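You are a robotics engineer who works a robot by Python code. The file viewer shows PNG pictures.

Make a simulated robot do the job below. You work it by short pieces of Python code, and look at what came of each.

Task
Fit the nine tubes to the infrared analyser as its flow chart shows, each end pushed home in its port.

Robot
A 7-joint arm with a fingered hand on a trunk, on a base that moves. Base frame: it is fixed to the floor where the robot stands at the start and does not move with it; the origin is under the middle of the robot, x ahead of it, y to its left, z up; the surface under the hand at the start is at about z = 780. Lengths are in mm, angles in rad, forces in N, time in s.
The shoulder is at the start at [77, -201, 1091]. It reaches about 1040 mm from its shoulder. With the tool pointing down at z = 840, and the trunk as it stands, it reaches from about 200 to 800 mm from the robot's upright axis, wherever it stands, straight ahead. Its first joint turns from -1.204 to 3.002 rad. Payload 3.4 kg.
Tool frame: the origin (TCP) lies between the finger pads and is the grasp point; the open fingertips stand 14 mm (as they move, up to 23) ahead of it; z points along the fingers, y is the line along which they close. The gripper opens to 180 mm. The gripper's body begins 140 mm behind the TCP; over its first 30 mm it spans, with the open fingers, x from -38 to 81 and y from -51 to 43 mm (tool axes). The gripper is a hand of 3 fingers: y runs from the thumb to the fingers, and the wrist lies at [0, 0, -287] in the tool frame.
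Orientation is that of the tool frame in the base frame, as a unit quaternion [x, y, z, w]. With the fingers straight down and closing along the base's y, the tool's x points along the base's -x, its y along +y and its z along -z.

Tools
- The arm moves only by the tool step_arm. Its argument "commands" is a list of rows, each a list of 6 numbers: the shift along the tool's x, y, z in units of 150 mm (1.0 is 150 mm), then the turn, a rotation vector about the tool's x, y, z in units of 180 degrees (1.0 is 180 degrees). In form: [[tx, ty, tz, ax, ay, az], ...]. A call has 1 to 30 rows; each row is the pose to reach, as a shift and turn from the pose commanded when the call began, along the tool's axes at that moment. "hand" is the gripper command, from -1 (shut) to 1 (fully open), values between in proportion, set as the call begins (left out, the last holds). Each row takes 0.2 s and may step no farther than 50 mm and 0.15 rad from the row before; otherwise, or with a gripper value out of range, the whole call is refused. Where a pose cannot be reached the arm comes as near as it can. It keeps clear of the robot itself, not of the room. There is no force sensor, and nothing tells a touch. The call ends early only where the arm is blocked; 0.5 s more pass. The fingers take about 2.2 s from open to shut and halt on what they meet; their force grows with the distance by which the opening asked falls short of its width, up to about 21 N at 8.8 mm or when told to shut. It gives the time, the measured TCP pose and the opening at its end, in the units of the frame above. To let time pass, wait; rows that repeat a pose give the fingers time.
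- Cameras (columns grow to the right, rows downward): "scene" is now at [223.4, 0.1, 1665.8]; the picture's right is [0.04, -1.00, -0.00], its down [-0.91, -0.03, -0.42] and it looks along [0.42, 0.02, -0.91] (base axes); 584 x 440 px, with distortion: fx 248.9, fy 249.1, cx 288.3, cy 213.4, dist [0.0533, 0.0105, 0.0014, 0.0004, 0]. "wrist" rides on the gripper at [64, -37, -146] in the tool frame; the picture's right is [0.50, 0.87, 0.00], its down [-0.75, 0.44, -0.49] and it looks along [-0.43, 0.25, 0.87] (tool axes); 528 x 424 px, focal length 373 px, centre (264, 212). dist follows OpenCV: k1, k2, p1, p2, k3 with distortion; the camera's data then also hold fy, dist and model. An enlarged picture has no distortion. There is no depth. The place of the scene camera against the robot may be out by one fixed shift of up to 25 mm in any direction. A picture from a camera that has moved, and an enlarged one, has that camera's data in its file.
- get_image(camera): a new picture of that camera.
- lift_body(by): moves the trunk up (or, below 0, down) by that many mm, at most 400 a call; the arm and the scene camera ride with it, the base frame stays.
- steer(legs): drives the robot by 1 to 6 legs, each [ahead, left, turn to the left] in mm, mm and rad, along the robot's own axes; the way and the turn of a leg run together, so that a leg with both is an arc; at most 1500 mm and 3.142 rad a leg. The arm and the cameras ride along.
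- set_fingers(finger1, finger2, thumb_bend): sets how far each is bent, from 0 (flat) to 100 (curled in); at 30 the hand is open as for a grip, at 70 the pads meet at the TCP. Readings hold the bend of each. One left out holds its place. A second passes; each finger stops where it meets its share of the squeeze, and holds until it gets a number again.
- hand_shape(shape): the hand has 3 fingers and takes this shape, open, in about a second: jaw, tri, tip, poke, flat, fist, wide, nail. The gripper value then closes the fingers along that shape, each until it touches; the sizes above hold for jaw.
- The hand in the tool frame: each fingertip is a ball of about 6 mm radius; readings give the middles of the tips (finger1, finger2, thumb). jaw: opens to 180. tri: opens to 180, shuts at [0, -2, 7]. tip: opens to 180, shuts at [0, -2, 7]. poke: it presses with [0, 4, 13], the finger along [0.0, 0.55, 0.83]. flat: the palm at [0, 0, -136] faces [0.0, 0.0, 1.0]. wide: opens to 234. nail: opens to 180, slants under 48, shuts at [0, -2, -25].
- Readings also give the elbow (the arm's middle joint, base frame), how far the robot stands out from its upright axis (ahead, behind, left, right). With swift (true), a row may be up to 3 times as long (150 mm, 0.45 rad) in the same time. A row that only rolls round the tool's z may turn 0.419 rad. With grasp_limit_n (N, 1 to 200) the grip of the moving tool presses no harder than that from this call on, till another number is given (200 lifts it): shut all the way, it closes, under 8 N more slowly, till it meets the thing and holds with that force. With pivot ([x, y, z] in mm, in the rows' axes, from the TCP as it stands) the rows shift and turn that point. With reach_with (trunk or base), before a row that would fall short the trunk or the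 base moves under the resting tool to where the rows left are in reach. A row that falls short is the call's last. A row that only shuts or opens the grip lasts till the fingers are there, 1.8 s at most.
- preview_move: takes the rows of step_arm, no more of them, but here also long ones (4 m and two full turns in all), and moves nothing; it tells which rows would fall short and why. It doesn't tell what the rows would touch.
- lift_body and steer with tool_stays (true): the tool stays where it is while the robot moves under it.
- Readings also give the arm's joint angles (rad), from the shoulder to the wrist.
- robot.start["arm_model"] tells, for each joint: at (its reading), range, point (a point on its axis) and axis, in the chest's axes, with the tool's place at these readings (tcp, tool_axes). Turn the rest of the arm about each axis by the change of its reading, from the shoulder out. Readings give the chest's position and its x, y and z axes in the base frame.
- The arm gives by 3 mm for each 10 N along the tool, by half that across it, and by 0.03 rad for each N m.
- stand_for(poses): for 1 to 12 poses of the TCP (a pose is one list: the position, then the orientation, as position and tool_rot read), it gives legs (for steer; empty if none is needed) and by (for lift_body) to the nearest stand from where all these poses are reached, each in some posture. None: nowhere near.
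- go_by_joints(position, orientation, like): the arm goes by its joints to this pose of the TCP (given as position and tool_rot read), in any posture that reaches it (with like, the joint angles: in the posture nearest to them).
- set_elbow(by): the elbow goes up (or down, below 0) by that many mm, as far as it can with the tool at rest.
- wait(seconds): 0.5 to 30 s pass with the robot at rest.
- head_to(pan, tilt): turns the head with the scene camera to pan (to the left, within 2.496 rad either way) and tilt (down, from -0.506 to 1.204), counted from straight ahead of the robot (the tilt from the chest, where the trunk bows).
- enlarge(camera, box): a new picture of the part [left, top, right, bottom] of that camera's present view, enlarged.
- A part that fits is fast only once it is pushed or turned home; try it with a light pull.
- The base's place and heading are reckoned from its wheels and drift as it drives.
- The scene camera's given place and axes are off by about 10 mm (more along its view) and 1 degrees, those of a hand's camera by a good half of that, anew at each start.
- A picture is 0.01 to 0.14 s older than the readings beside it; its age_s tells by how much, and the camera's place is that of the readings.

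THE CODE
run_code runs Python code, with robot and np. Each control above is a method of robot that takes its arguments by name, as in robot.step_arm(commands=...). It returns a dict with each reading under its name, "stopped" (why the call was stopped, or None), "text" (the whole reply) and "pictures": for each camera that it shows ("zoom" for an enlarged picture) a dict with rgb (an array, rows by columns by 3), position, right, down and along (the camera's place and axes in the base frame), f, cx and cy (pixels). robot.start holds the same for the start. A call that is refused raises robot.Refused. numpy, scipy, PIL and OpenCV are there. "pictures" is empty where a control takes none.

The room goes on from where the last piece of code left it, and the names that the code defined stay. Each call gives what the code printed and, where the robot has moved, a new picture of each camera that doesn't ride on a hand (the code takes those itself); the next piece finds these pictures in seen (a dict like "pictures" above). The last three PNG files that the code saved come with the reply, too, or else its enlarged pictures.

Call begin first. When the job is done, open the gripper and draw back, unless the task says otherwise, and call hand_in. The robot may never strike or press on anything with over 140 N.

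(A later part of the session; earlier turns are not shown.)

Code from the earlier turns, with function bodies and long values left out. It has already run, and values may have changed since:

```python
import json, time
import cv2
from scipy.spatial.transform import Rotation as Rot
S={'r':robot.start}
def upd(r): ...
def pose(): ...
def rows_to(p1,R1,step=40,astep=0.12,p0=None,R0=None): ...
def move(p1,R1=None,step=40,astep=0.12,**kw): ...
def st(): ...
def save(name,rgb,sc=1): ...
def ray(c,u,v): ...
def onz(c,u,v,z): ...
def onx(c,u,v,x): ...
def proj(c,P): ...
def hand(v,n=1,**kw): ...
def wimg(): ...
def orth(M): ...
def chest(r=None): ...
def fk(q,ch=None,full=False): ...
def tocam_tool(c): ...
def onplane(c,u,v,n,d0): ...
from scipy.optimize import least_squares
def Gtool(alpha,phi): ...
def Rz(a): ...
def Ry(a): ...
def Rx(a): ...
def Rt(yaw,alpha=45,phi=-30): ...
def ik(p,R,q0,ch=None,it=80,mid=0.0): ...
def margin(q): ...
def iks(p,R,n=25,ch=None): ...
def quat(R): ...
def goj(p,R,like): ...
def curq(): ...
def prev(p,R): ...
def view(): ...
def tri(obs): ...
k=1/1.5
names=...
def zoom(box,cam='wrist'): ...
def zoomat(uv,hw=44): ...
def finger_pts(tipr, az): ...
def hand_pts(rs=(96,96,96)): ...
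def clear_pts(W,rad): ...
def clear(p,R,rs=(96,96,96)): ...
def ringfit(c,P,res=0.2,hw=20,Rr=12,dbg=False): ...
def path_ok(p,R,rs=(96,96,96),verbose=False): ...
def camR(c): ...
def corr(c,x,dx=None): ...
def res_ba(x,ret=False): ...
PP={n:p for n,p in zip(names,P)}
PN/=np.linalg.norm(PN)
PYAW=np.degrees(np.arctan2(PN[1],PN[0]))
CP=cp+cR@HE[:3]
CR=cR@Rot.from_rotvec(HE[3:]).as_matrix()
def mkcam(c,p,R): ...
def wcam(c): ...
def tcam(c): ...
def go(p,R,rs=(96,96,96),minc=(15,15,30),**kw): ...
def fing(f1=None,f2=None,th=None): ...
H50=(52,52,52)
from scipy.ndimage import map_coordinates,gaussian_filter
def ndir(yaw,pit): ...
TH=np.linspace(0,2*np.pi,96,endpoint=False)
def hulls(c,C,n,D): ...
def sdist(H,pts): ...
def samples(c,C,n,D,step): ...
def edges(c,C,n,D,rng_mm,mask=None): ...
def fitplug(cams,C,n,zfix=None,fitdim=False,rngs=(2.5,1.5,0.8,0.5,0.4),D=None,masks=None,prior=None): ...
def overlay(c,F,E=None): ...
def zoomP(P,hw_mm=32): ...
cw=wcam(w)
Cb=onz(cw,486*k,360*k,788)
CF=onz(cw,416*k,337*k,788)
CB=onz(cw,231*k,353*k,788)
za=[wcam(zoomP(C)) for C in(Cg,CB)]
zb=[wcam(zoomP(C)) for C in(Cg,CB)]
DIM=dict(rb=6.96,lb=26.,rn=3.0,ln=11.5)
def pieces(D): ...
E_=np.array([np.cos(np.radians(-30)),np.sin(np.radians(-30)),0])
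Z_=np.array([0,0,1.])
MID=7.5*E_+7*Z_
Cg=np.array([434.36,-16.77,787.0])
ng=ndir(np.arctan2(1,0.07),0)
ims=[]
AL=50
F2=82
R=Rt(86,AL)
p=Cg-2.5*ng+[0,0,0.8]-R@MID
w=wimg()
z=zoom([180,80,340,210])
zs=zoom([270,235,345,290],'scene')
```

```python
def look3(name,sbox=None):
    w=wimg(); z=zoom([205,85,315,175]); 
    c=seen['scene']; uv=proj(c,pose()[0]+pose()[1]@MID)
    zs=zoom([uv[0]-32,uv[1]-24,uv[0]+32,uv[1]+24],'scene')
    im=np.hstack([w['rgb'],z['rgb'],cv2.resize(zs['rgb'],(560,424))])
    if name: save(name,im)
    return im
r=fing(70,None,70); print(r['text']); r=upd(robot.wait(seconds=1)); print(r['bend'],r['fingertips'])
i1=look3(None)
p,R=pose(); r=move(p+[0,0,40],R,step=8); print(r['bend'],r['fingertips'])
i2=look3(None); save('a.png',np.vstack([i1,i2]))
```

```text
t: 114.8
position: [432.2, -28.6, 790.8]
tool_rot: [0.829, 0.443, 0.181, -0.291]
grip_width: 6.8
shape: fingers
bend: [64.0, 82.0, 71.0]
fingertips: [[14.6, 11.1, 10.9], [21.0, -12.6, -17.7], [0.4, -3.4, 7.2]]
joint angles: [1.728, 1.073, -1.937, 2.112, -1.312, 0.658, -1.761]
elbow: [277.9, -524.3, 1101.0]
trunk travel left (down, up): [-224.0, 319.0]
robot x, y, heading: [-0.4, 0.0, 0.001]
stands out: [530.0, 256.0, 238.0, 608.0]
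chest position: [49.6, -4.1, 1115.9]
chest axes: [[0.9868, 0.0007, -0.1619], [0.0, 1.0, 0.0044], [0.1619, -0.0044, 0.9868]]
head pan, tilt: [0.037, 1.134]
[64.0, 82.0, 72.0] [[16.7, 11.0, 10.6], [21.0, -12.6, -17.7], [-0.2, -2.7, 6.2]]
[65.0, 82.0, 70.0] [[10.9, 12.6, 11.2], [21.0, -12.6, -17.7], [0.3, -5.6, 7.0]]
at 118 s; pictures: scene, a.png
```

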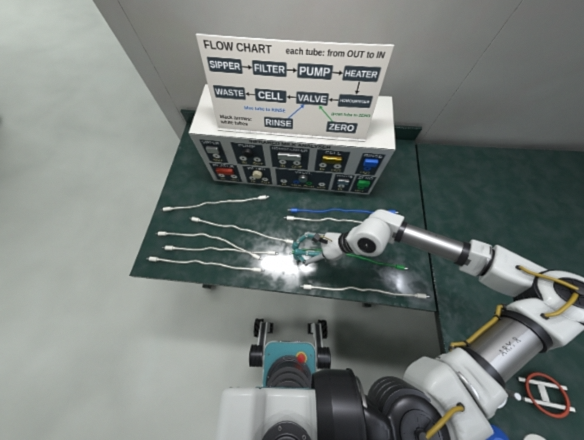

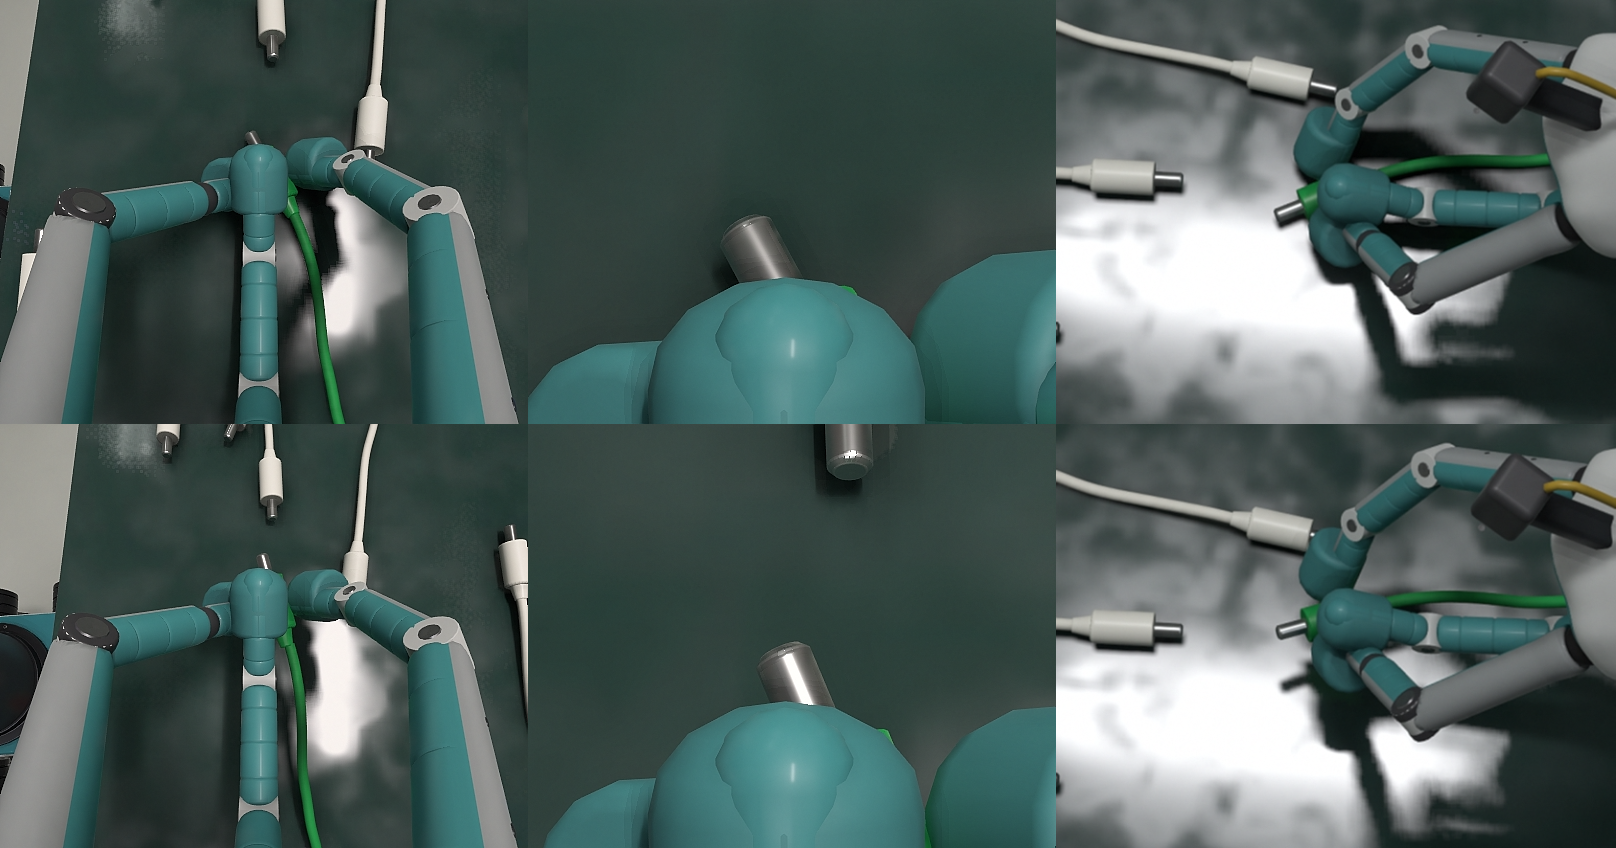

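```python
p,R=pose(); move(p-[0,0,38],R,step=8); st()
r=fing(60,None,60); p,R=pose(); move(p+[0,0,50],R,step=15)
fing(55,50,55); upd(robot.wait(seconds=0.5))
w=wimg(); w['tp'],w['tR']=pose(); cw=wcam(w); save('a.png',w['rgb'],1.5); print(proj(cw,Cg)*1.5)
```

```text
t 119.9 pos [434.4, -30.0, 792.4] q [0.829, 0.442, 0.181, -0.29] w 6.9 J [1.71, 1.072, -1.927, 2.105, -1.321, 0.663, -1.761] elbow [275.4, -528.0, 1103.5]
[390.8  295.12]
at 124 s; pictures: scene, a.png
```

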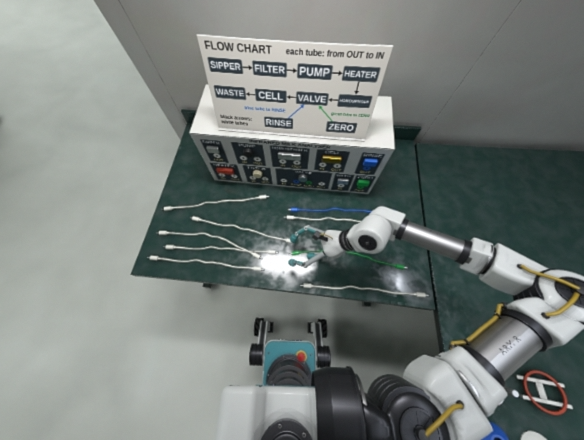

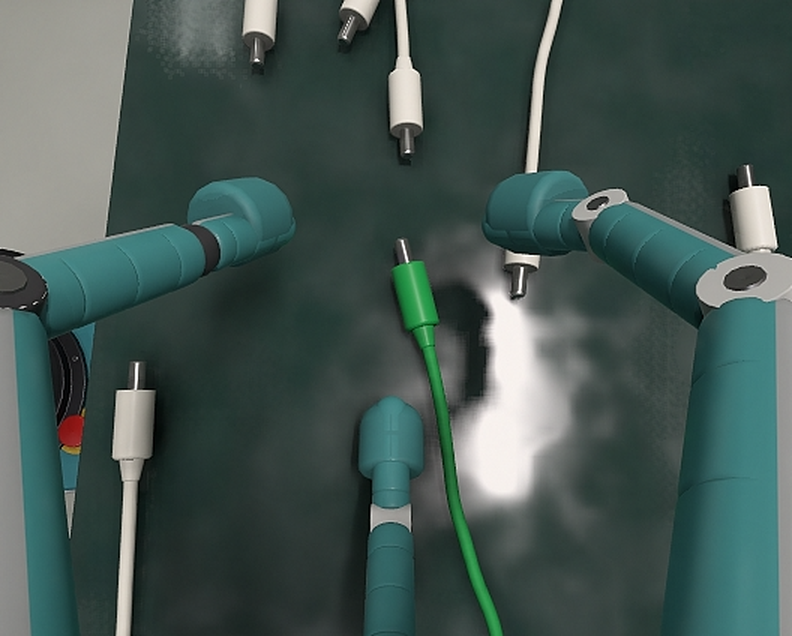

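```python
def W():
    w=wimg(); w['tp'],w['tR']=pose(); return wcam(w)
def teal(c):
    hsv=cv2.cvtColor(c['rgb'],cv2.COLOR_RGB2HSV).astype(int)
    m=((hsv[...,0]>82)&(hsv[...,0]<97)&(hsv[...,1]>70)&(hsv[...,2]>70)).astype(np.uint8)
    return cv2.dilate(cv2.morphologyEx(m,cv2.MORPH_OPEN,np.ones((3,3))),np.ones((5,5)))>0
def locate(C,n,zfix=787.0,rngs=(3,2,1.2,0.7,0.4)):
    z=wcam(zoomP(np.array(C,float))); F=fitplug([z],C,n,zfix=zfix,rngs=rngs,masks=[teal(z)]); F['im']=overlay(z,F,F['E'][0]); F['z']=z
    F['yaw']=np.degrees(np.arctan2(F['n'][1],F['n'][0])); F['pit']=np.degrees(np.arcsin(F['n'][2]))
    print('plug',F['C'],'yaw %.1f pit %.1f'%(F['yaw'],F['pit']),F['inl']); return F
def click(c,body,tip,s=1.5,z=787):
    C=onz(c,body[0]/s,body[1]/s,z); T=onz(c,tip[0]/s,tip[1]/s,z); n=T-C; return C,n/np.linalg.norm(n)
F=locate(*click(cw,(415,296),(401,240)))
fing(60,F2,60)
R=Rt(F['yaw'],AL); p=F['C']-2.5*F['n']+[0,0,1.5]-R@MID
move(p+[0,0,15],R,step=15); move(p,R,step=6); upd(robot.wait(seconds=0.5)); st(); print(p)
ims=[]
for b in (63,64,65,66,67,68):
    r=fing(b,None,b); print(b,r['position'],r['bend'],r['fingertips'])
    ims.append(look3(None)[:,528:])
save('a.png',np.vstack([np.hstack(ims[i:i+2]) for i in(0,2,4)]),0.7)
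```

```text
plug [444.05 -18.39 786.99] yaw 99.4 pit -0.1 [[102, 30]]
t 128.6 pos [447.5, -31.9, 786.7] q [0.775, 0.532, 0.146, -0.309] w 35.6 J [1.655, 1.011, -1.864, 1.958, -1.114, 0.817, -2.136] elbow [296.8, -509.4, 1087.0]
[446.14 -30.97 789.03]
63 [447.5, -31.9, 786.8] [63.0, 82.0, 63.0] [[19.4, 10.3, 7.5], [22.7, -11.4, -18.2], [0.8, -22.5, 7.0]]
64 [447.5, -31.9, 786.8] [64.0, 82.0, 64.0] [[17.3, 9.9, 6.4], [22.7, -11.4, -18.2], [0.0, -19.2, 6.4]]
65 [446.8, -30.8, 787.2] [66.0, 82.0, 65.0] [[14.5, 9.6, 6.4], [22.7, -11.4, -18.2], [0.0, -17.8, 6.6]]
66 [447.8, -32.4, 788.6] [66.0, 82.0, 66.0] [[12.4, 9.4, 7.2], [22.7, -11.4, -18.2], [0.3, -15.0, 7.6]]
67 [446.7, -31.0, 789.6] [66.0, 82.0, 66.0] [[12.3, 9.9, 6.6], [22.7, -11.4, -18.2], [-0.6, -12.2, 6.3]]
68 [444.9, -30.3, 790.2] [66.0, 82.0, 69.0] [[11.5, 11.3, 6.7], [22.7, -11.4, -18.2], [-0.5, -7.1, 6.0]]
at 138 s; pictures: scene, a.png
```

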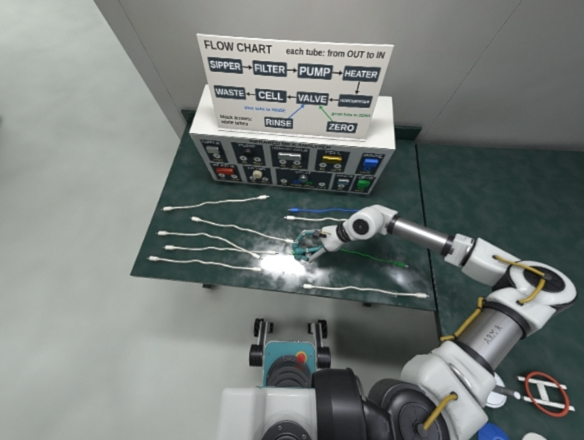

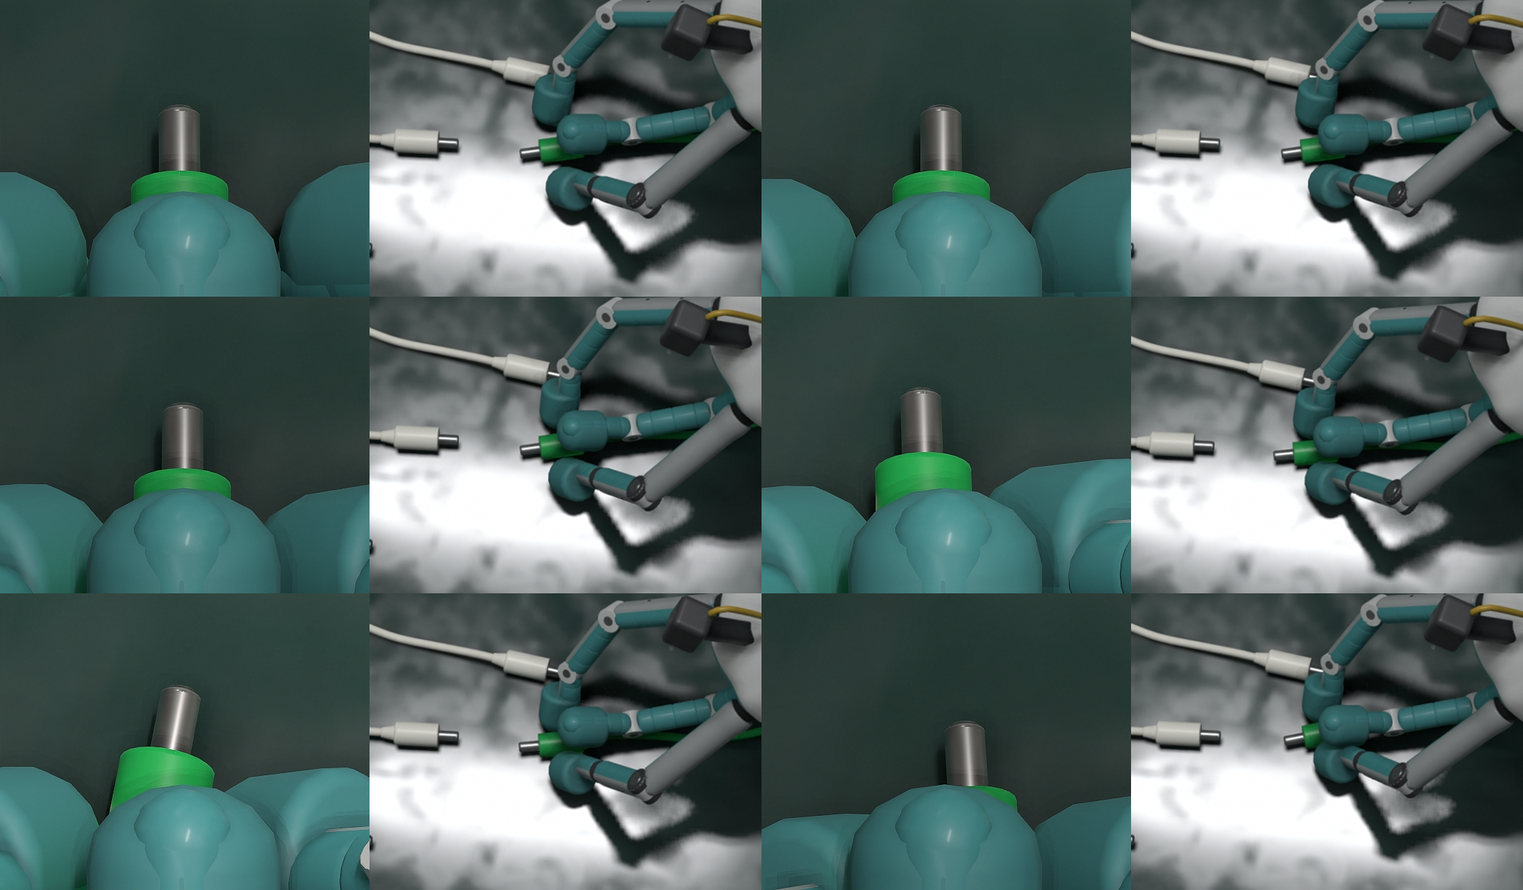

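```python
p,R=pose(); r=move(p+[0,0,50],R,step=8); print(r['bend'],r['fingertips'])
i1=look3(None)
r=fing(None,77,None); print(r['bend'],r['fingertips'])
i2=look3(None); save('a.png',np.vstack([i1,i2]))
```

```text
[66.0, 82.0, 68.0] [[9.8, 12.1, 8.3], [22.7, -11.4, -18.2], [-0.5, -7.1, 6.0]]
[68.0, 77.0, 68.0] [[9.1, 5.9, 7.9], [12.4, -7.2, -6.0], [0.1, -13.6, 8.9]]
at 142 s; pictures: scene, a.png
```

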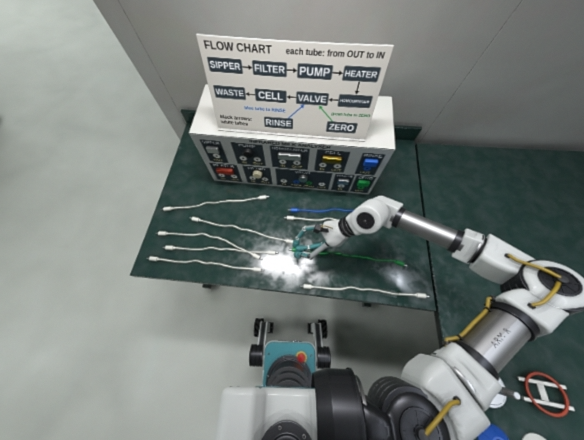

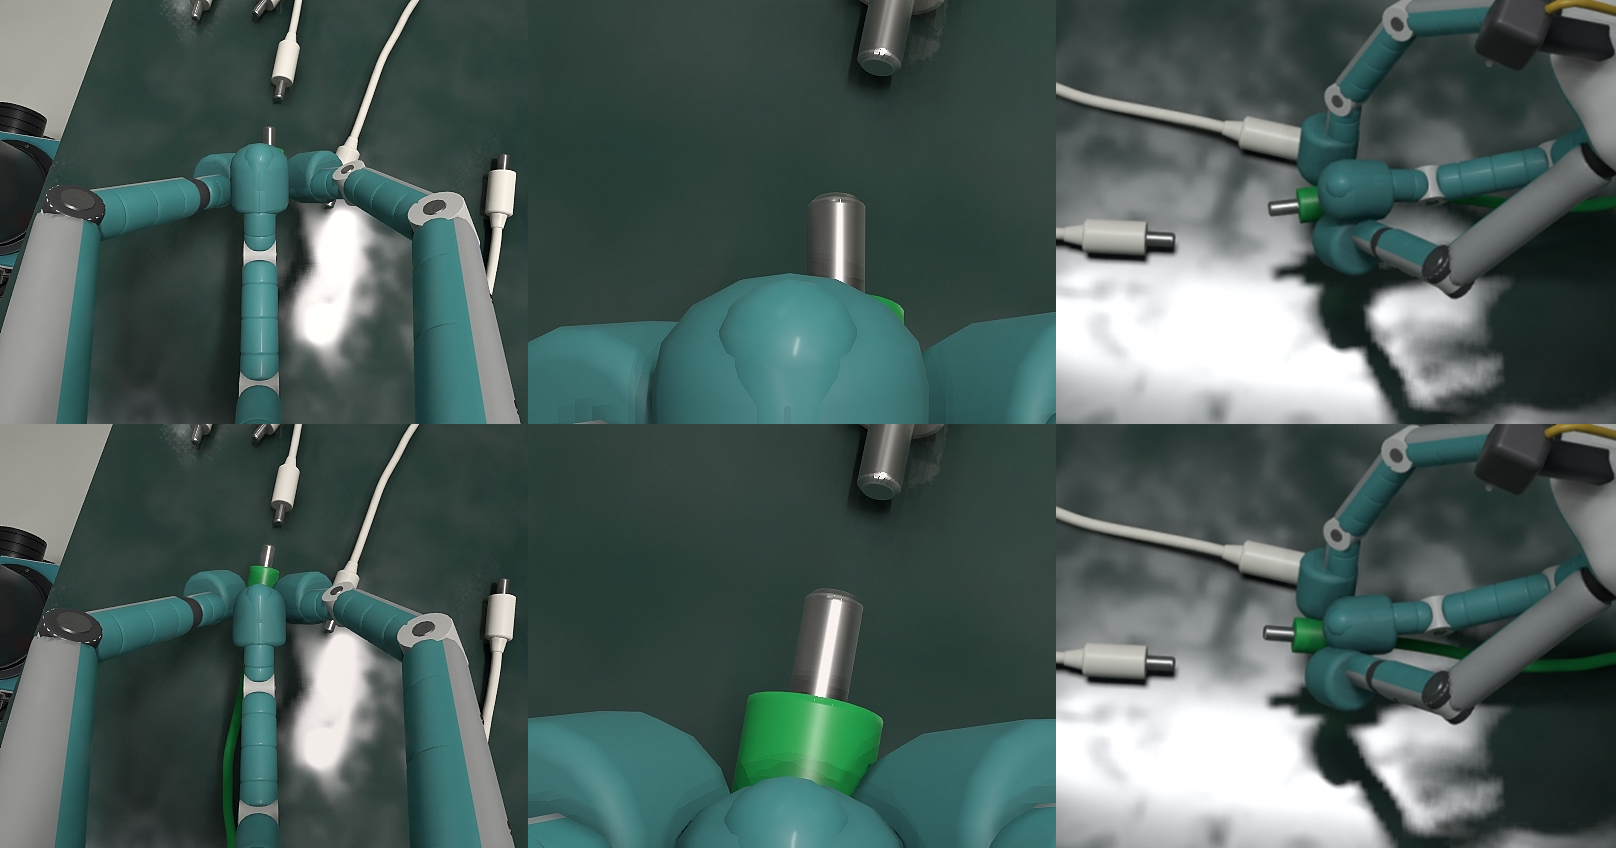

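```python
G=Gtool(AL,-30)
def gcam(c): return mkcam(c,G.T@CP,G.T@CR)
HB=[205,85,315,175]
def nipple_guess(z,g):
    # brightest/greyest blob above the fingers: rough start from the last fit
    return None
def inhand(C0=None,n0=None,rngs=(3,2,1.2,0.7,0.4,0.3),zs=None):
    z=gcam(zs or zoom([222,95,302,159])); m=teal(z)
    if C0 is None: C0=G.T@MID+[2.5,0,-1]; n0=np.array([1,0,0.])
    F=fitplug([z],C0,n0,rngs=rngs,masks=[m]); F['im']=overlay(z,F,F['E'][0]); F['z']=z
    F['yaw']=np.degrees(np.arctan2(F['n'][1],F['n'][0])); F['pit']=np.degrees(np.arcsin(F['n'][2])); F['tip']=F['C']+24.5*F['n']
    print('inhand C',F['C'],'tip',F['tip'],'yaw %.1f pit %.1f'%(F['yaw'],F['pit']),F['inl'],'tips',(np.array(S['r']['fingertips'])@G)[[0,2]].ravel()); return F
z=zoom([222,95,302,159]); g=gcam(z); save('b.png',z['rgb'])
F=inhand(G.T@MID+[0,0,0],ndir(np.radians(-8),0),zs=z); save('a.png',np.hstack([F['im'],np.repeat(teal(z)[...,None],3,2)*255]))
```

```text
inhand C [13.29 -0.62 -5.43] tip [36.8  -4.91 -0.04] yaw -10.3 pit 12.7 [[35, 30]] tips [ 8.86 -9.66 -2.88 11.   11.73 -2.39]
at 142 s; pictures: b.png, a.png
```

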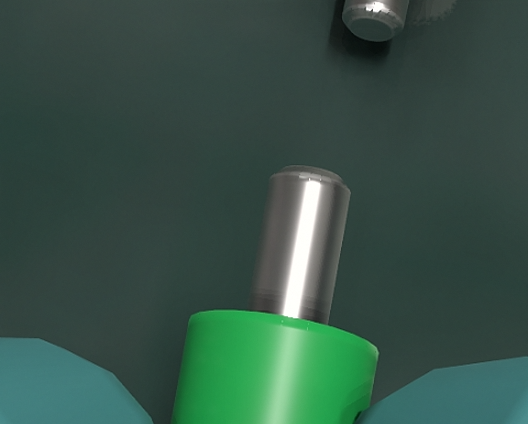

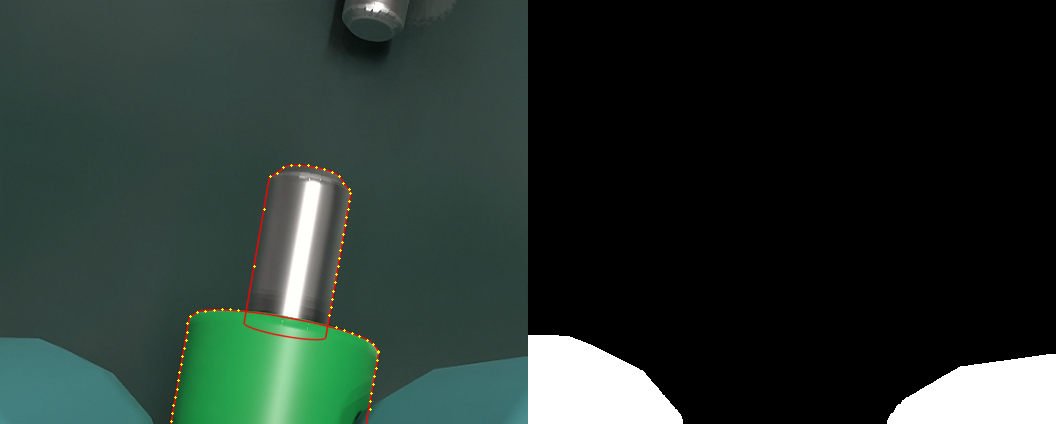

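```python
HG=(13,None,13)
def hand_pts(rs=(96,96,96)):
    Fs=[]
    for r,az in zip(rs,(30,150,-90)):
        if r is None:
            e=np.array([np.cos(np.radians(az)),np.sin(np.radians(az)),0]); P=np.array([e*a+[0,0,z] for a,z in [(32,-140),(46,-49),(14,-24),(-16,-9)]])
            Fs.append(np.vstack([np.linspace(P[i],P[i+1],4) for i in range(3)]))
        else: Fs.append(finger_pts(r,az))
    Fp=np.vstack(Fs); B=np.array([[68,-37,-155],[70,-40,-165],[0,0,-165],[0,0,-220],[0,0,-287]])
    return np.vstack([Fp,B]),np.r_[np.full(len(Fp),8.),[22,22,48,50,60]]
def tool_for(tipW,F,yaw=None,pit=0,roll=0,gain=1.0):
    # tool pose that puts the held plug's tip at tipW with the plug's axis at world yaw/pitch
    yaw=PYAW if yaw is None else yaw
    A=Rz(F['yaw']*gain)@Ry(-F['pit']*gain)
    RG=Rz(yaw)@Ry(-pit)@Rx(roll)@A.T
    return np.array(tipW)-RG@F['tip'],RG@G.T
p,R=pose(); go(p+[0,0,30],R,HG)
go((540,-50,870),Rt(50,AL),HG,step=25,astep=0.1)
F1=inhand(F['C'],F['n'])
p,R=tool_for(PP['vz']-50*PN+[0,0,10],F1,gain=0); go(p,R,HG,step=25,astep=0.1); upd(robot.wait(seconds=1)); st()
F2_=inhand(F1['C'],F1['n'])
save('a.png',np.hstack([F1['im'],F2_['im'],wimg()['rgb']]))
```

```text
inhand C [13.43 -0.65 -5.9 ] tip [36.82 -4.48  0.32] yaw -9.3 pit 14.7 [[34, 44]] tips [  8.39 -10.5   -3.8    9.81  11.15  -2.21]
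t 149.7 pos [632.4, -55.4, 839.5] q [0.898, -0.278, 0.333, -0.075] w 6.5 J [1.916, 0.555, -1.801, 1.991, -2.196, 1.381, 0.579] elbow [404.4, -376.6, 1163.4]
inhand C [ 15.46   0.58 -11.2 ] tip [37.57 -5.39 -2.5 ] yaw -15.1 pit 20.8 [[12, 18]] tips [  8.39 -10.5   -3.8    9.8   10.39  -2.35]
at 150 s; pictures: scene, a.png
```

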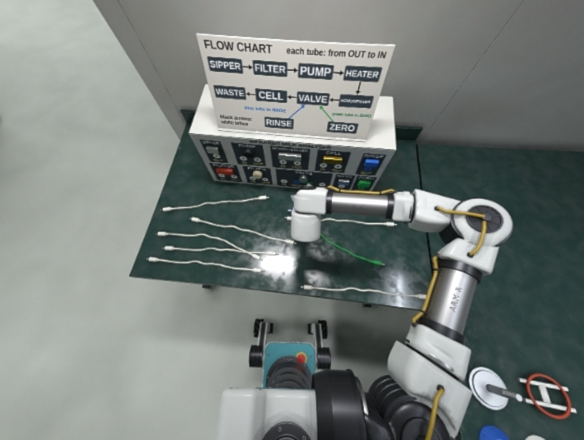

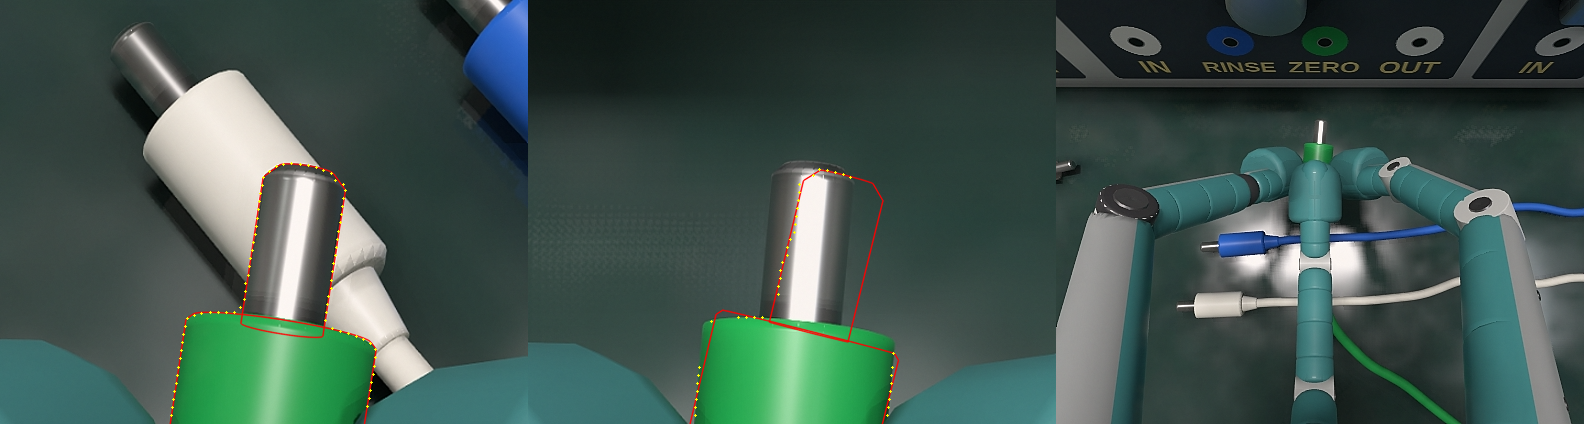

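```python
def edges(c,C,n,D,rng_mm,mask=None):
    sc=c['f']/((C-c['position'])@c['along'])
    if '_g' not in c: c['_g']=gaussian_filter(np.sqrt(c['rgb'].astype(np.float32))*16,(1.0,1.0,0))
    g=c['_g']; h,w=g.shape[:2]; out=[]
    for k,p,N in samples(c,C,n,D,max(2,0.5*sc)):
        if len(p)==0: out.append((k,p,np.zeros(0))); continue
        rr=max(3,(rng_mm if k==0 else min(rng_mm,0.7))*sc); ts=np.arange(-rr,rr+0.01,0.5)
        X=p[:,None,:]+N[:,None,:]*ts[None,:,None]
        pr=np.stack([map_coordinates(g[...,i],[X[...,1]-0.5,X[...,0]-0.5],order=1,mode='nearest') for i in range(3)],-1)
        gd=np.linalg.norm(np.gradient(pr,axis=1),axis=2)*2
        pk=np.zeros_like(gd,bool); pk[:,1:-1]=(gd[:,1:-1]>=gd[:,:-2])&(gd[:,1:-1]>gd[:,2:])
        j=(pk*np.tanh(gd/(20 if k==0 else 10))*np.exp(-0.5*(ts/(rr*0.9))**2)).argmax(1); j=np.clip(j,1,len(ts)-2); I=np.arange(len(p))
        a,b,cc=gd[I,j-1],gd[I,j],gd[I,j+1]; off=np.clip(0.5*(a-cc)/(a-2*b+cc-1e-9),-1,1)
        e=p+N*(ts[j]+off*0.5)[:,None]
        ok=(b>4)&(j>1)&(j<len(ts)-2)&(e[:,0]>2)&(e[:,0]<w-2)&(e[:,1]>2)&(e[:,1]<h-2)
        if mask is not None:
            ei=np.clip((p-N*max(2,0.35*sc)).astype(int),0,[w-1,h-1]); ok&=~mask[ei[:,1],ei[:,0]]
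        out.append((k,e[ok],np.minimum(b[ok]/25,1)))
    return out
def coarse(c,C,n,mask,dyaws=np.arange(-20,21,2.5),dpits=(0,),sh=6,top=3):
    sc=c['f']/((C-c['position'])@c['along']); ds=max(1,sc/4)
    im=cv2.resize(np.sqrt(c['rgb'].astype(np.float32))*16,None,fx=1/ds,fy=1/ds,interpolation=cv2.INTER_AREA); h,w=im.shape[:2]
    im=gaussian_filter(im,(0.8,0.8,0)); gy,gx=np.gradient(im,axis=(0,1)); mk=cv2.resize(mask.astype(np.uint8),(w,h),interpolation=cv2.INTER_NEAREST)>0
    m=int(sh*sc/ds); res=[]; pad=m+2
    Gs=[np.pad(np.tanh(np.linalg.norm(gx*np.cos(a)+gy*np.sin(a),axis=2)/10)**2*(~mk),pad) for a in np.arange(12)*np.pi/12]
    y0=np.arctan2(n[1],n[0]); p0=np.arcsin(n[2])
    for dy in dyaws:
      for dp in dpits:
        n2=ndir(y0+np.radians(dy),p0+np.radians(dp)); acc=np.zeros((2*m+1,2*m+1))
        for k,p,N in samples(c,C,n2,DIM,0.7*sc):
            for q,nn_ in zip(p/ds,N):
                u,v=int(q[0]),int(q[1])
                if 0<=u<w and 0<=v<h: acc+=Gs[int(round(np.arctan2(nn_[1],nn_[0])/(np.pi/12)))%12][v+2:v+3+2*m,u+2:u+3+2*m]*(1 if k==0 else 0.6)
        iy,ix=np.unravel_index(acc.argmax(),acc.shape)
        res.append((acc.max(),C+(c['right']*(ix-m)+c['down']*(iy-m))*ds/sc,n2))
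    res.sort(key=lambda t:-t[0]); return res[:top]
def fin_(F,z):
    F['im']=overlay(z,F,F['E'][0]); F['z']=z
    F['yaw']=np.degrees(np.arctan2(F['n'][1],F['n'][0])); F['pit']=np.degrees(np.arcsin(F['n'][2])); F['tip']=F['C']+24.5*F['n']; return F
def inhand(F0=None,zs=None,quiet=False):
    z=gcam(zs or zoom([222,102,302,166])); m=teal(z)
    if F0 is None: C0=G.T@MID+[2.5,0,-3]; n0=ndir(0,0.1); cs=coarse(z,C0,n0,m,dpits=(-12,0,12),top=4)
    else: cs=coarse(z,F0['C'],F0['n'],m,dyaws=np.arange(-10,11,2.5),sh=4,top=2)
    best=None
    for s_,C,n in cs:
        F=fitplug([z],C,n,rngs=(1.0,0.6,0.4,0.25),masks=[m]); F['score']=F['inl'][0][0]+0.6*F['inl'][0][1]
        if best is None or F['score']>best['score']: best=F
    F=fin_(best,z)
    if not quiet: print('inhand C',F['C'],'tip',F['tip'],'yaw %.1f pit %.1f'%(F['yaw'],F['pit']),F['inl'],'tips',(np.array(S['r']['fingertips'])@G)[[0,2]].ravel())
    return F
def locate(C,n,zfix=787.0,sh=6):
    C=np.array(C,float); z=wcam(zoomP(C)); m=teal(z); best=None
    for s_,C2,n2 in coarse(z,C,n,m,sh=sh,top=2):
        if zfix is not None: C2=onz(z,*proj(z,C2),zfix)
        F=fitplug([z],C2,n2,zfix=zfix,rngs=(1.2,0.7,0.4),masks=[m]); F['score']=F['inl'][0][0]+0.6*F['inl'][0][1]
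        if best is None or F['score']>best['score']: best=F
    F=fin_(best,z); print('plug',F['C'],'yaw %.1f pit %.1f'%(F['yaw'],F['pit']),F['inl']); return F
t0=time.time(); Fa=inhand(None,zs=F1['z']); Fb=inhand(None); Fc=inhand(Fb); print(time.time()-t0)
def pnp(c,use=None,verbose=True):
    # c: corrected world camera; refine by visible rings
    ob=[]
    for n in (use or names):
        o=ringfit(c,PP[n])
        if o and o['sc']>0.8 and o['inl']>0.85: ob.append((n,o['uv']))
    if not ob: return c,ob,np.zeros(6)
    def f(x): 
        c2=corr(c,np.zeros(6),x); return np.r_[np.array([proj(c2,PP[n])-uv for n,uv in ob]).ravel()/(0.08*c['f']/373),x/np.array([1.2,1.2,1.2,.002,.002,.002])]
    s=least_squares(f,np.zeros(6),x_scale=[1,1,1,.003,.003,.003],loss='soft_l1')
    if verbose: print('pnp',[n for n,_ in ob],s.x[:3],np.degrees(s.x[3:]),'res',np.abs(s.fun[:-6]).max().round(2))
    return corr(c,np.zeros(6),s.x),ob,s.x
c,ob,dx=pnp(W())
save('a.png',np.hstack([Fa['im'],Fb['im'],Fc['im']]))
```

```text
inhand C [13.5  -0.65 -6.06] tip [36.86 -4.48  0.28] yaw -9.3 pit 15.0 [[40, 52]] tips [  8.39 -10.5   -3.8    9.8   10.39  -2.35]
inhand C [13.48 -0.68 -6.18] tip [36.83 -3.04  0.87] yaw -5.8 pit 16.7 [[45, 48]] tips [  8.39 -10.5   -3.8    9.8   10.39  -2.35]
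inhand C [13.44 -0.69 -6.14] tip [36.83 -3.04  0.78] yaw -5.7 pit 16.4 [[45, 45]] tips [  8.39 -10.5   -3.8    9.8   10.39  -2.35]
3.0233325958251953
pnp ['vin', 'vr', 'vz', 'vout'] [0.41 0.16 0.14] [ 0.02 -0.01 -0.01] res 0.42
at 150 s; pictures: a.png
```

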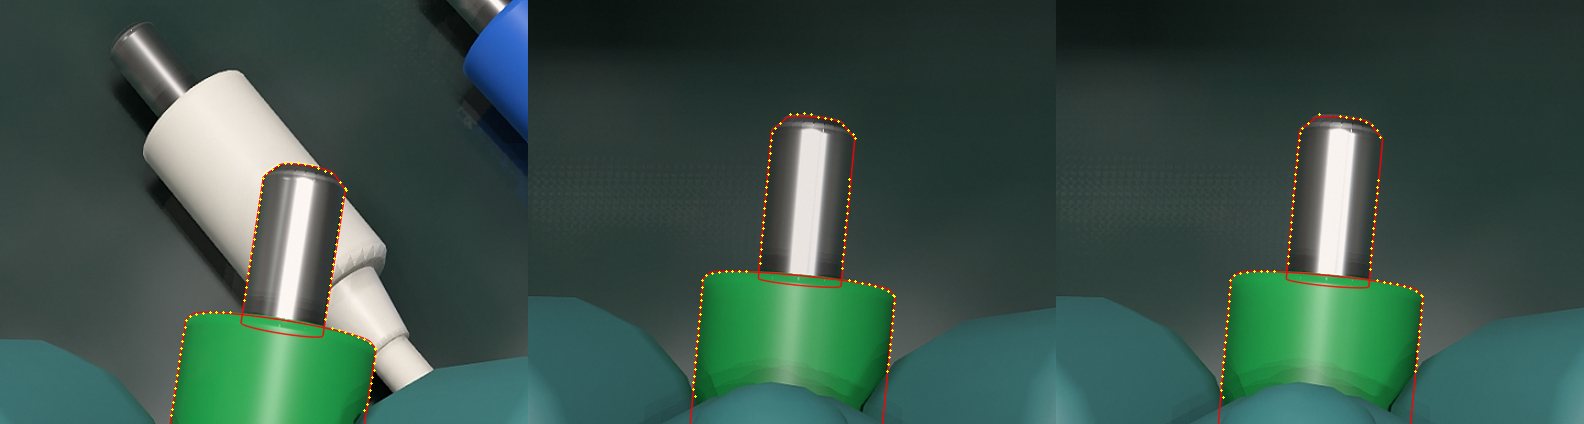

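```python
p,R=pose(); Fq=Fc; ims=[]
for dz in (60,120,0):
    go(p+[0,0,dz]-20*PN,R,HG,step=25); upd(robot.wait(seconds=1)); Fq=inhand(Fq); ims.append(Fq['im'])
upd(robot.wait(seconds=10)); Fq=inhand(Fq)
save('a.png',np.hstack(ims))
```

```text
inhand C [13.17 -0.67 -5.8 ] tip [36.59 -2.78  1.09] yaw -5.2 pit 16.3 [[43, 32]] tips [  8.39 -10.5   -3.8    9.8   10.39  -2.35]
inhand C [13.27 -0.66 -5.91] tip [36.53 -2.8   1.48] yaw -5.3 pit 17.5 [[43, 49]] tips [  8.39 -10.5   -3.8    9.8   10.39  -2.35]
inhand C [13.21 -0.67 -5.93] tip [36.72 -2.9   0.58] yaw -5.4 pit 15.4 [[43, 51]] tips [  8.39 -10.5   -3.8    9.8   10.39  -2.35]
inhand C [13.2  -0.67 -5.93] tip [36.74 -2.89  0.51] yaw -5.4 pit 15.2 [[43, 50]] tips [  8.39 -10.5   -3.8    9.8   10.39  -2.35]
at 169 s; pictures: scene, a.png
```

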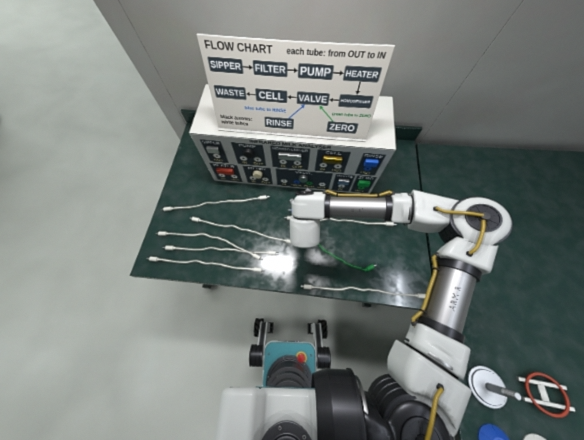

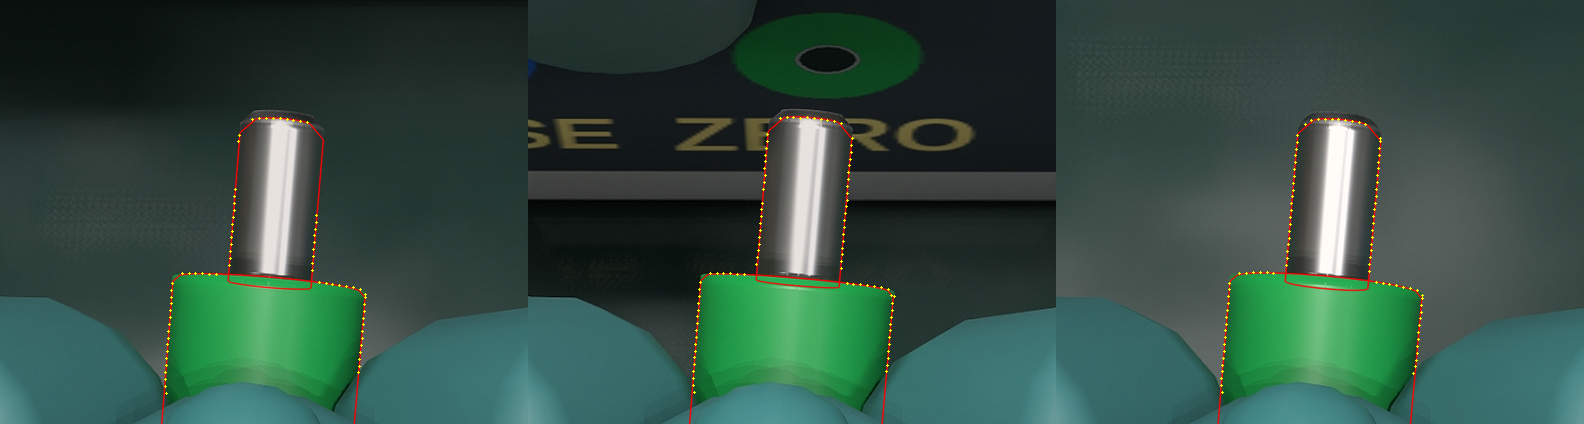

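```python
DIM=dict(rb=6.96,lb=26.,rn=3.0,ln=12.0)
def pieces(D):
    h=D['lb']/2
    return [[(-h,D['rb']-1.3),(-h+0.4,D['rb']-0.5),(-h+1.3,D['rb']),(h-0.4,D['rb']),(h,D['rb']-0.4)],[(h,D['rn']),(h+D['ln']-0.8,D['rn']),(h+D['ln'],D['rn']-0.8)],[(-h-8,3.4),(-h,4.8)]]
def fin_(F,z):
    F['im']=overlay(z,F,F['E'][0]); F['z']=z
    F['yaw']=np.degrees(np.arctan2(F['n'][1],F['n'][0])); F['pit']=np.degrees(np.arcsin(F['n'][2])); F['tip']=F['C']+25*F['n']; return F
def est():
    # best estimate of the tool pose from both noisy readings
    c=W(); R=camR(c)@CR.T; return c['position']-R@CP,R
def nudge(dW,rvW=None,n=1,**kw):
    p,R=pose(); d=R.T@np.array(dW,float); rv=np.zeros(3) if rvW is None else R.T@rvW
    return upd(robot.step_arm(commands=[[float(x) for x in np.r_[d/150,rv/np.pi]*(i+1)/n] for i in range(n)],**kw))
def settle(p,R,tol=0.7,it=3):
    for i in range(it):
        pe,Re=est(); d=p-pe; rv=Rot.from_matrix(R@Re.T).as_rotvec()
        if np.linalg.norm(d)<tol and np.linalg.norm(rv)<0.015: break
        nudge(d,rv)
    return d
R=Rt(35,AL); go((520,-70,860),R,HG,step=25); 
go((520,-70,800),R,HG,minc=(15,-5,30),step=15); move((520,-70,795),R,step=3); st()
fing(60,None,60); move((520,-70,850),R,step=15); fing(55,50,55)
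cw=W(); save('a.png',cw['rgb'],1.5)
F=locate(np.array([520,-70,787.])+13*ndir(np.radians(35),0),ndir(np.radians(30),0),sh=10); save('b.png',F['im'])
```

```text
t 173.1 pos [521.7, -70.8, 795.4] q [0.939, 0.042, 0.289, -0.182] w 6.1 J [1.908, 0.97, -1.958, 2.307, -2.257, 0.86, -0.045] elbow [310.5, -505.8, 1144.6]
plug [530.41 -59.78 787.  ] yaw 35.4 pit -0.1 [[122, 38]]
at 177 s; pictures: scene, a.png, b.png
```

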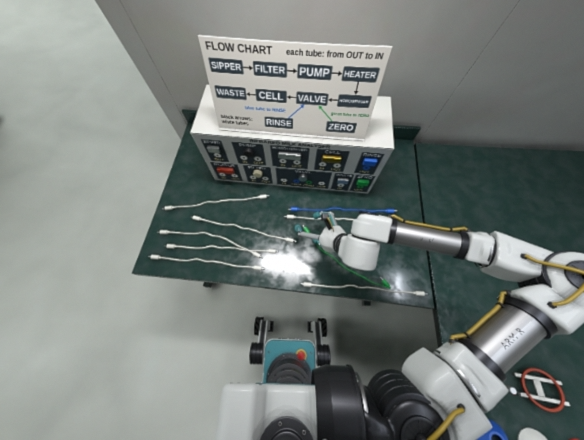

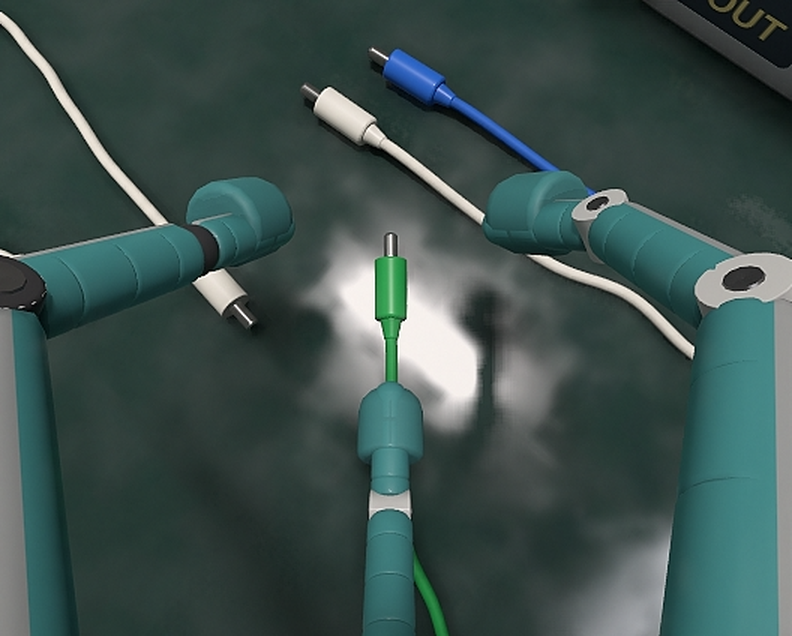

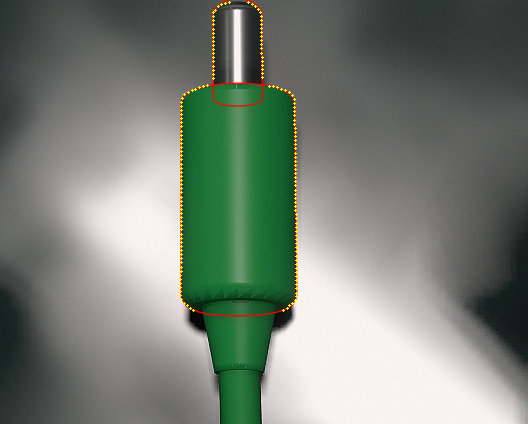

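```python
GC=np.array([13,0,-3.5]); F2=78
fing(60,F2,60)
RG=Rz(F['yaw']); R=RG@G.T; p=F['C']-RG@GC
move(p+[0,0,15],R,step=15); move(p+[0,0,3],R,step=6); settle(p+[0,0,1],R); print(settle(p,R)); st(); print(p)
pe,Re=est(); print('expected',G.T@Re.T@(F['C']-pe),G.T@Re.T@F['n'])
Fq=inhand(dict(C=GC,n=np.array([1,0,0.]))); ims=[Fq['im']]
for b in (65,66,67,68):
    r=fing(b,None,b); print(b,r['position'],r['bend']); Fq=inhand(Fq); ims.append(Fq['im'])
r=fing(None,F2,None); print(r['position'],r['bend']); Fq=inhand(Fq); ims.append(Fq['im'])
save('a.png',np.vstack([np.hstack(ims[:3]),np.hstack(ims[3:])]),0.7)
```

```text
[ 0.26 -0.62  0.19]
t 183.8 pos [519.5, -66.7, 790.2] q [0.938, 0.044, 0.288, -0.188] w 35.7 J [1.852, 0.972, -1.941, 2.293, -2.286, 0.846, -0.052] elbow [307.6, -501.2, 1138.9]
[519.82 -67.31 790.5 ]
expected [12.84 -0.69 -3.36] [ 1.   -0.   -0.01]
inhand C [14.03  0.79 -4.3 ] tip [38.97  0.76 -5.99] yaw -0.1 pit -3.9 [[47, 38]] tips [ 15.97 -25.7    3.87  15.49  24.85   3.86]
65 [519.7, -66.8, 790.2] [65.0, 78.0, 65.0]
inhand C [13.7   0.89 -4.05] tip [38.64  0.84 -5.78] yaw -0.1 pit -4.0 [[45, 41]] tips [ 11.04 -15.06  -0.27  11.29  16.41   0.21]
66 [519.7, -66.7, 790.2] [66.0, 78.0, 66.0]
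inhand C [13.82  0.44 -4.34] tip [38.76  0.38 -6.06] yaw -0.1 pit -3.9 [[46, 37]] tips [  9.63 -13.74  -0.28  10.26  13.6   -0.01]
67 [519.5, -66.7, 790.3] [67.0, 78.0, 66.0]
inhand C [12.74 -0.24 -4.34] tip [37.67  0.09 -6.15] yaw 0.8 pit -4.2 [[42, 40]] tips [  9.31 -11.71  -1.32   7.93  11.08  -0.4 ]
68 [520.5, -69.3, 789.5] [67.0, 78.0, 68.0]
inhand C [13.91  0.44 -5.54] tip [38.86  0.48 -7.24] yaw 0.1 pit -3.9 [[40, 38]] tips [10.31 -9.71 -3.23 10.42 11.34 -3.14]
[520.3, -69.2, 789.4] [67.0, 78.0, 68.0]
inhand C [13.83  0.43 -5.11] tip [38.77  0.48 -6.87] yaw 0.1 pit -4.1 [[40, 36]] tips [10.31 -9.71 -3.23 10.42 11.34 -3.14]
at 189 s; pictures: scene, a.png
```

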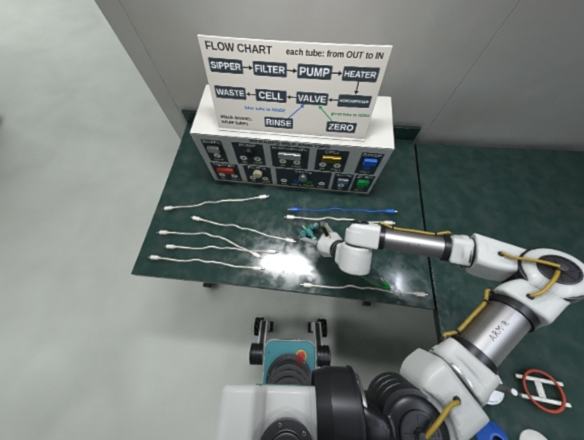

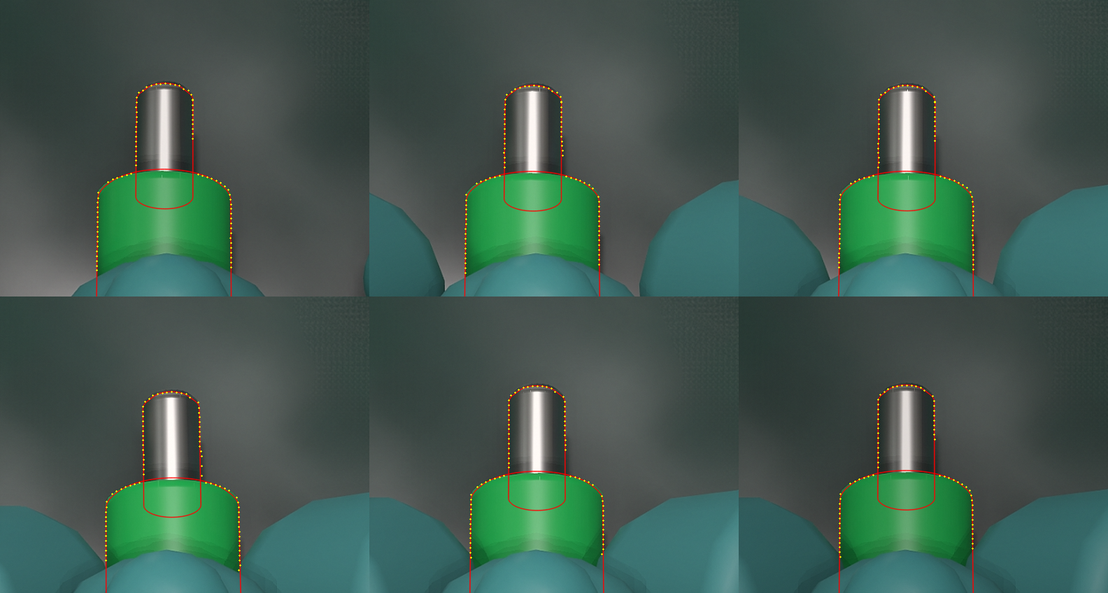

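```python
def pieces(D):
    h=D['lb']/2; b=D.get('bf',0.4); cn=D.get('cn',0.8)
    return [[(-h,D['rb']-1.3),(-h+0.4,D['rb']-0.5),(-h+1.3,D['rb']),(h-b,D['rb']),(h,D['rb']-b)],[(h,D['rn']),(h+D['ln']-cn,D['rn']),(h+D['ln'],D['rn']-cn)],[(-h-8,3.4),(-h,4.8)]]
z=Fq['z']; E=Fq['E'][0]; pe,Re=est(); upw=G.T@Re.T@np.array([0,0,1.]); print(upw, 'height',787-pe[2])
def f(x,pit):
    D=dict(DIM,bf=x[4],ln=x[5],rn=x[6],cn=x[7]); Hs=hulls(z,x[:3],ndir(x[3],pit),D)
    return np.concatenate([sdist(Hs[k],pts) for k,pts,wt in E])
for pit in(-4,-2,-0.5,1):
    s=least_squares(f,[*Fq['C'],0,0.4,12,3,0.8],args=(np.radians(pit),),diff_step=None,jac=lambda x,p:np.array([(f(x+np.eye(8)[i]*h,p)-f(x,p))/h for i,h in enumerate([.02,.02,.05,.002,.02,.02,.02,.02])]).T,loss='soft_l1',f_scale=0.5); print(pit,s.x,s.fun.std())
zz=zoom([235,120,290,164]); save('a.png',zz['rgb'],2)
p,R=pose(); move(p+[0,0,50],R,step=8); Fq2=inhand(Fq)
```

```text
[0.01 0.   1.  ] height -3.235386558220057
-4 [13.59  0.43 -5.16  0.   -0.01 11.96  3.01  0.35] 0.4481092534813886
-2 [13.6   0.43 -5.26  0.   -0.   11.77  3.    0.58] 0.37133642876992734
-0.5 [13.8   0.44 -5.71  0.    0.05 11.45  3.    0.47] 0.35288352090721986
1 [13.99  0.45 -5.97  0.    0.21 11.19  2.99  0.53] 0.36175874651958
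inhand C [13.79  0.65 -5.62] tip [38.78  0.09 -6.13] yaw -1.3 pit -1.2 [[38, 45]] tips [10.31 -9.71 -3.23 11.86 12.03 -2.06]
at 191 s; pictures: scene, a.png
```

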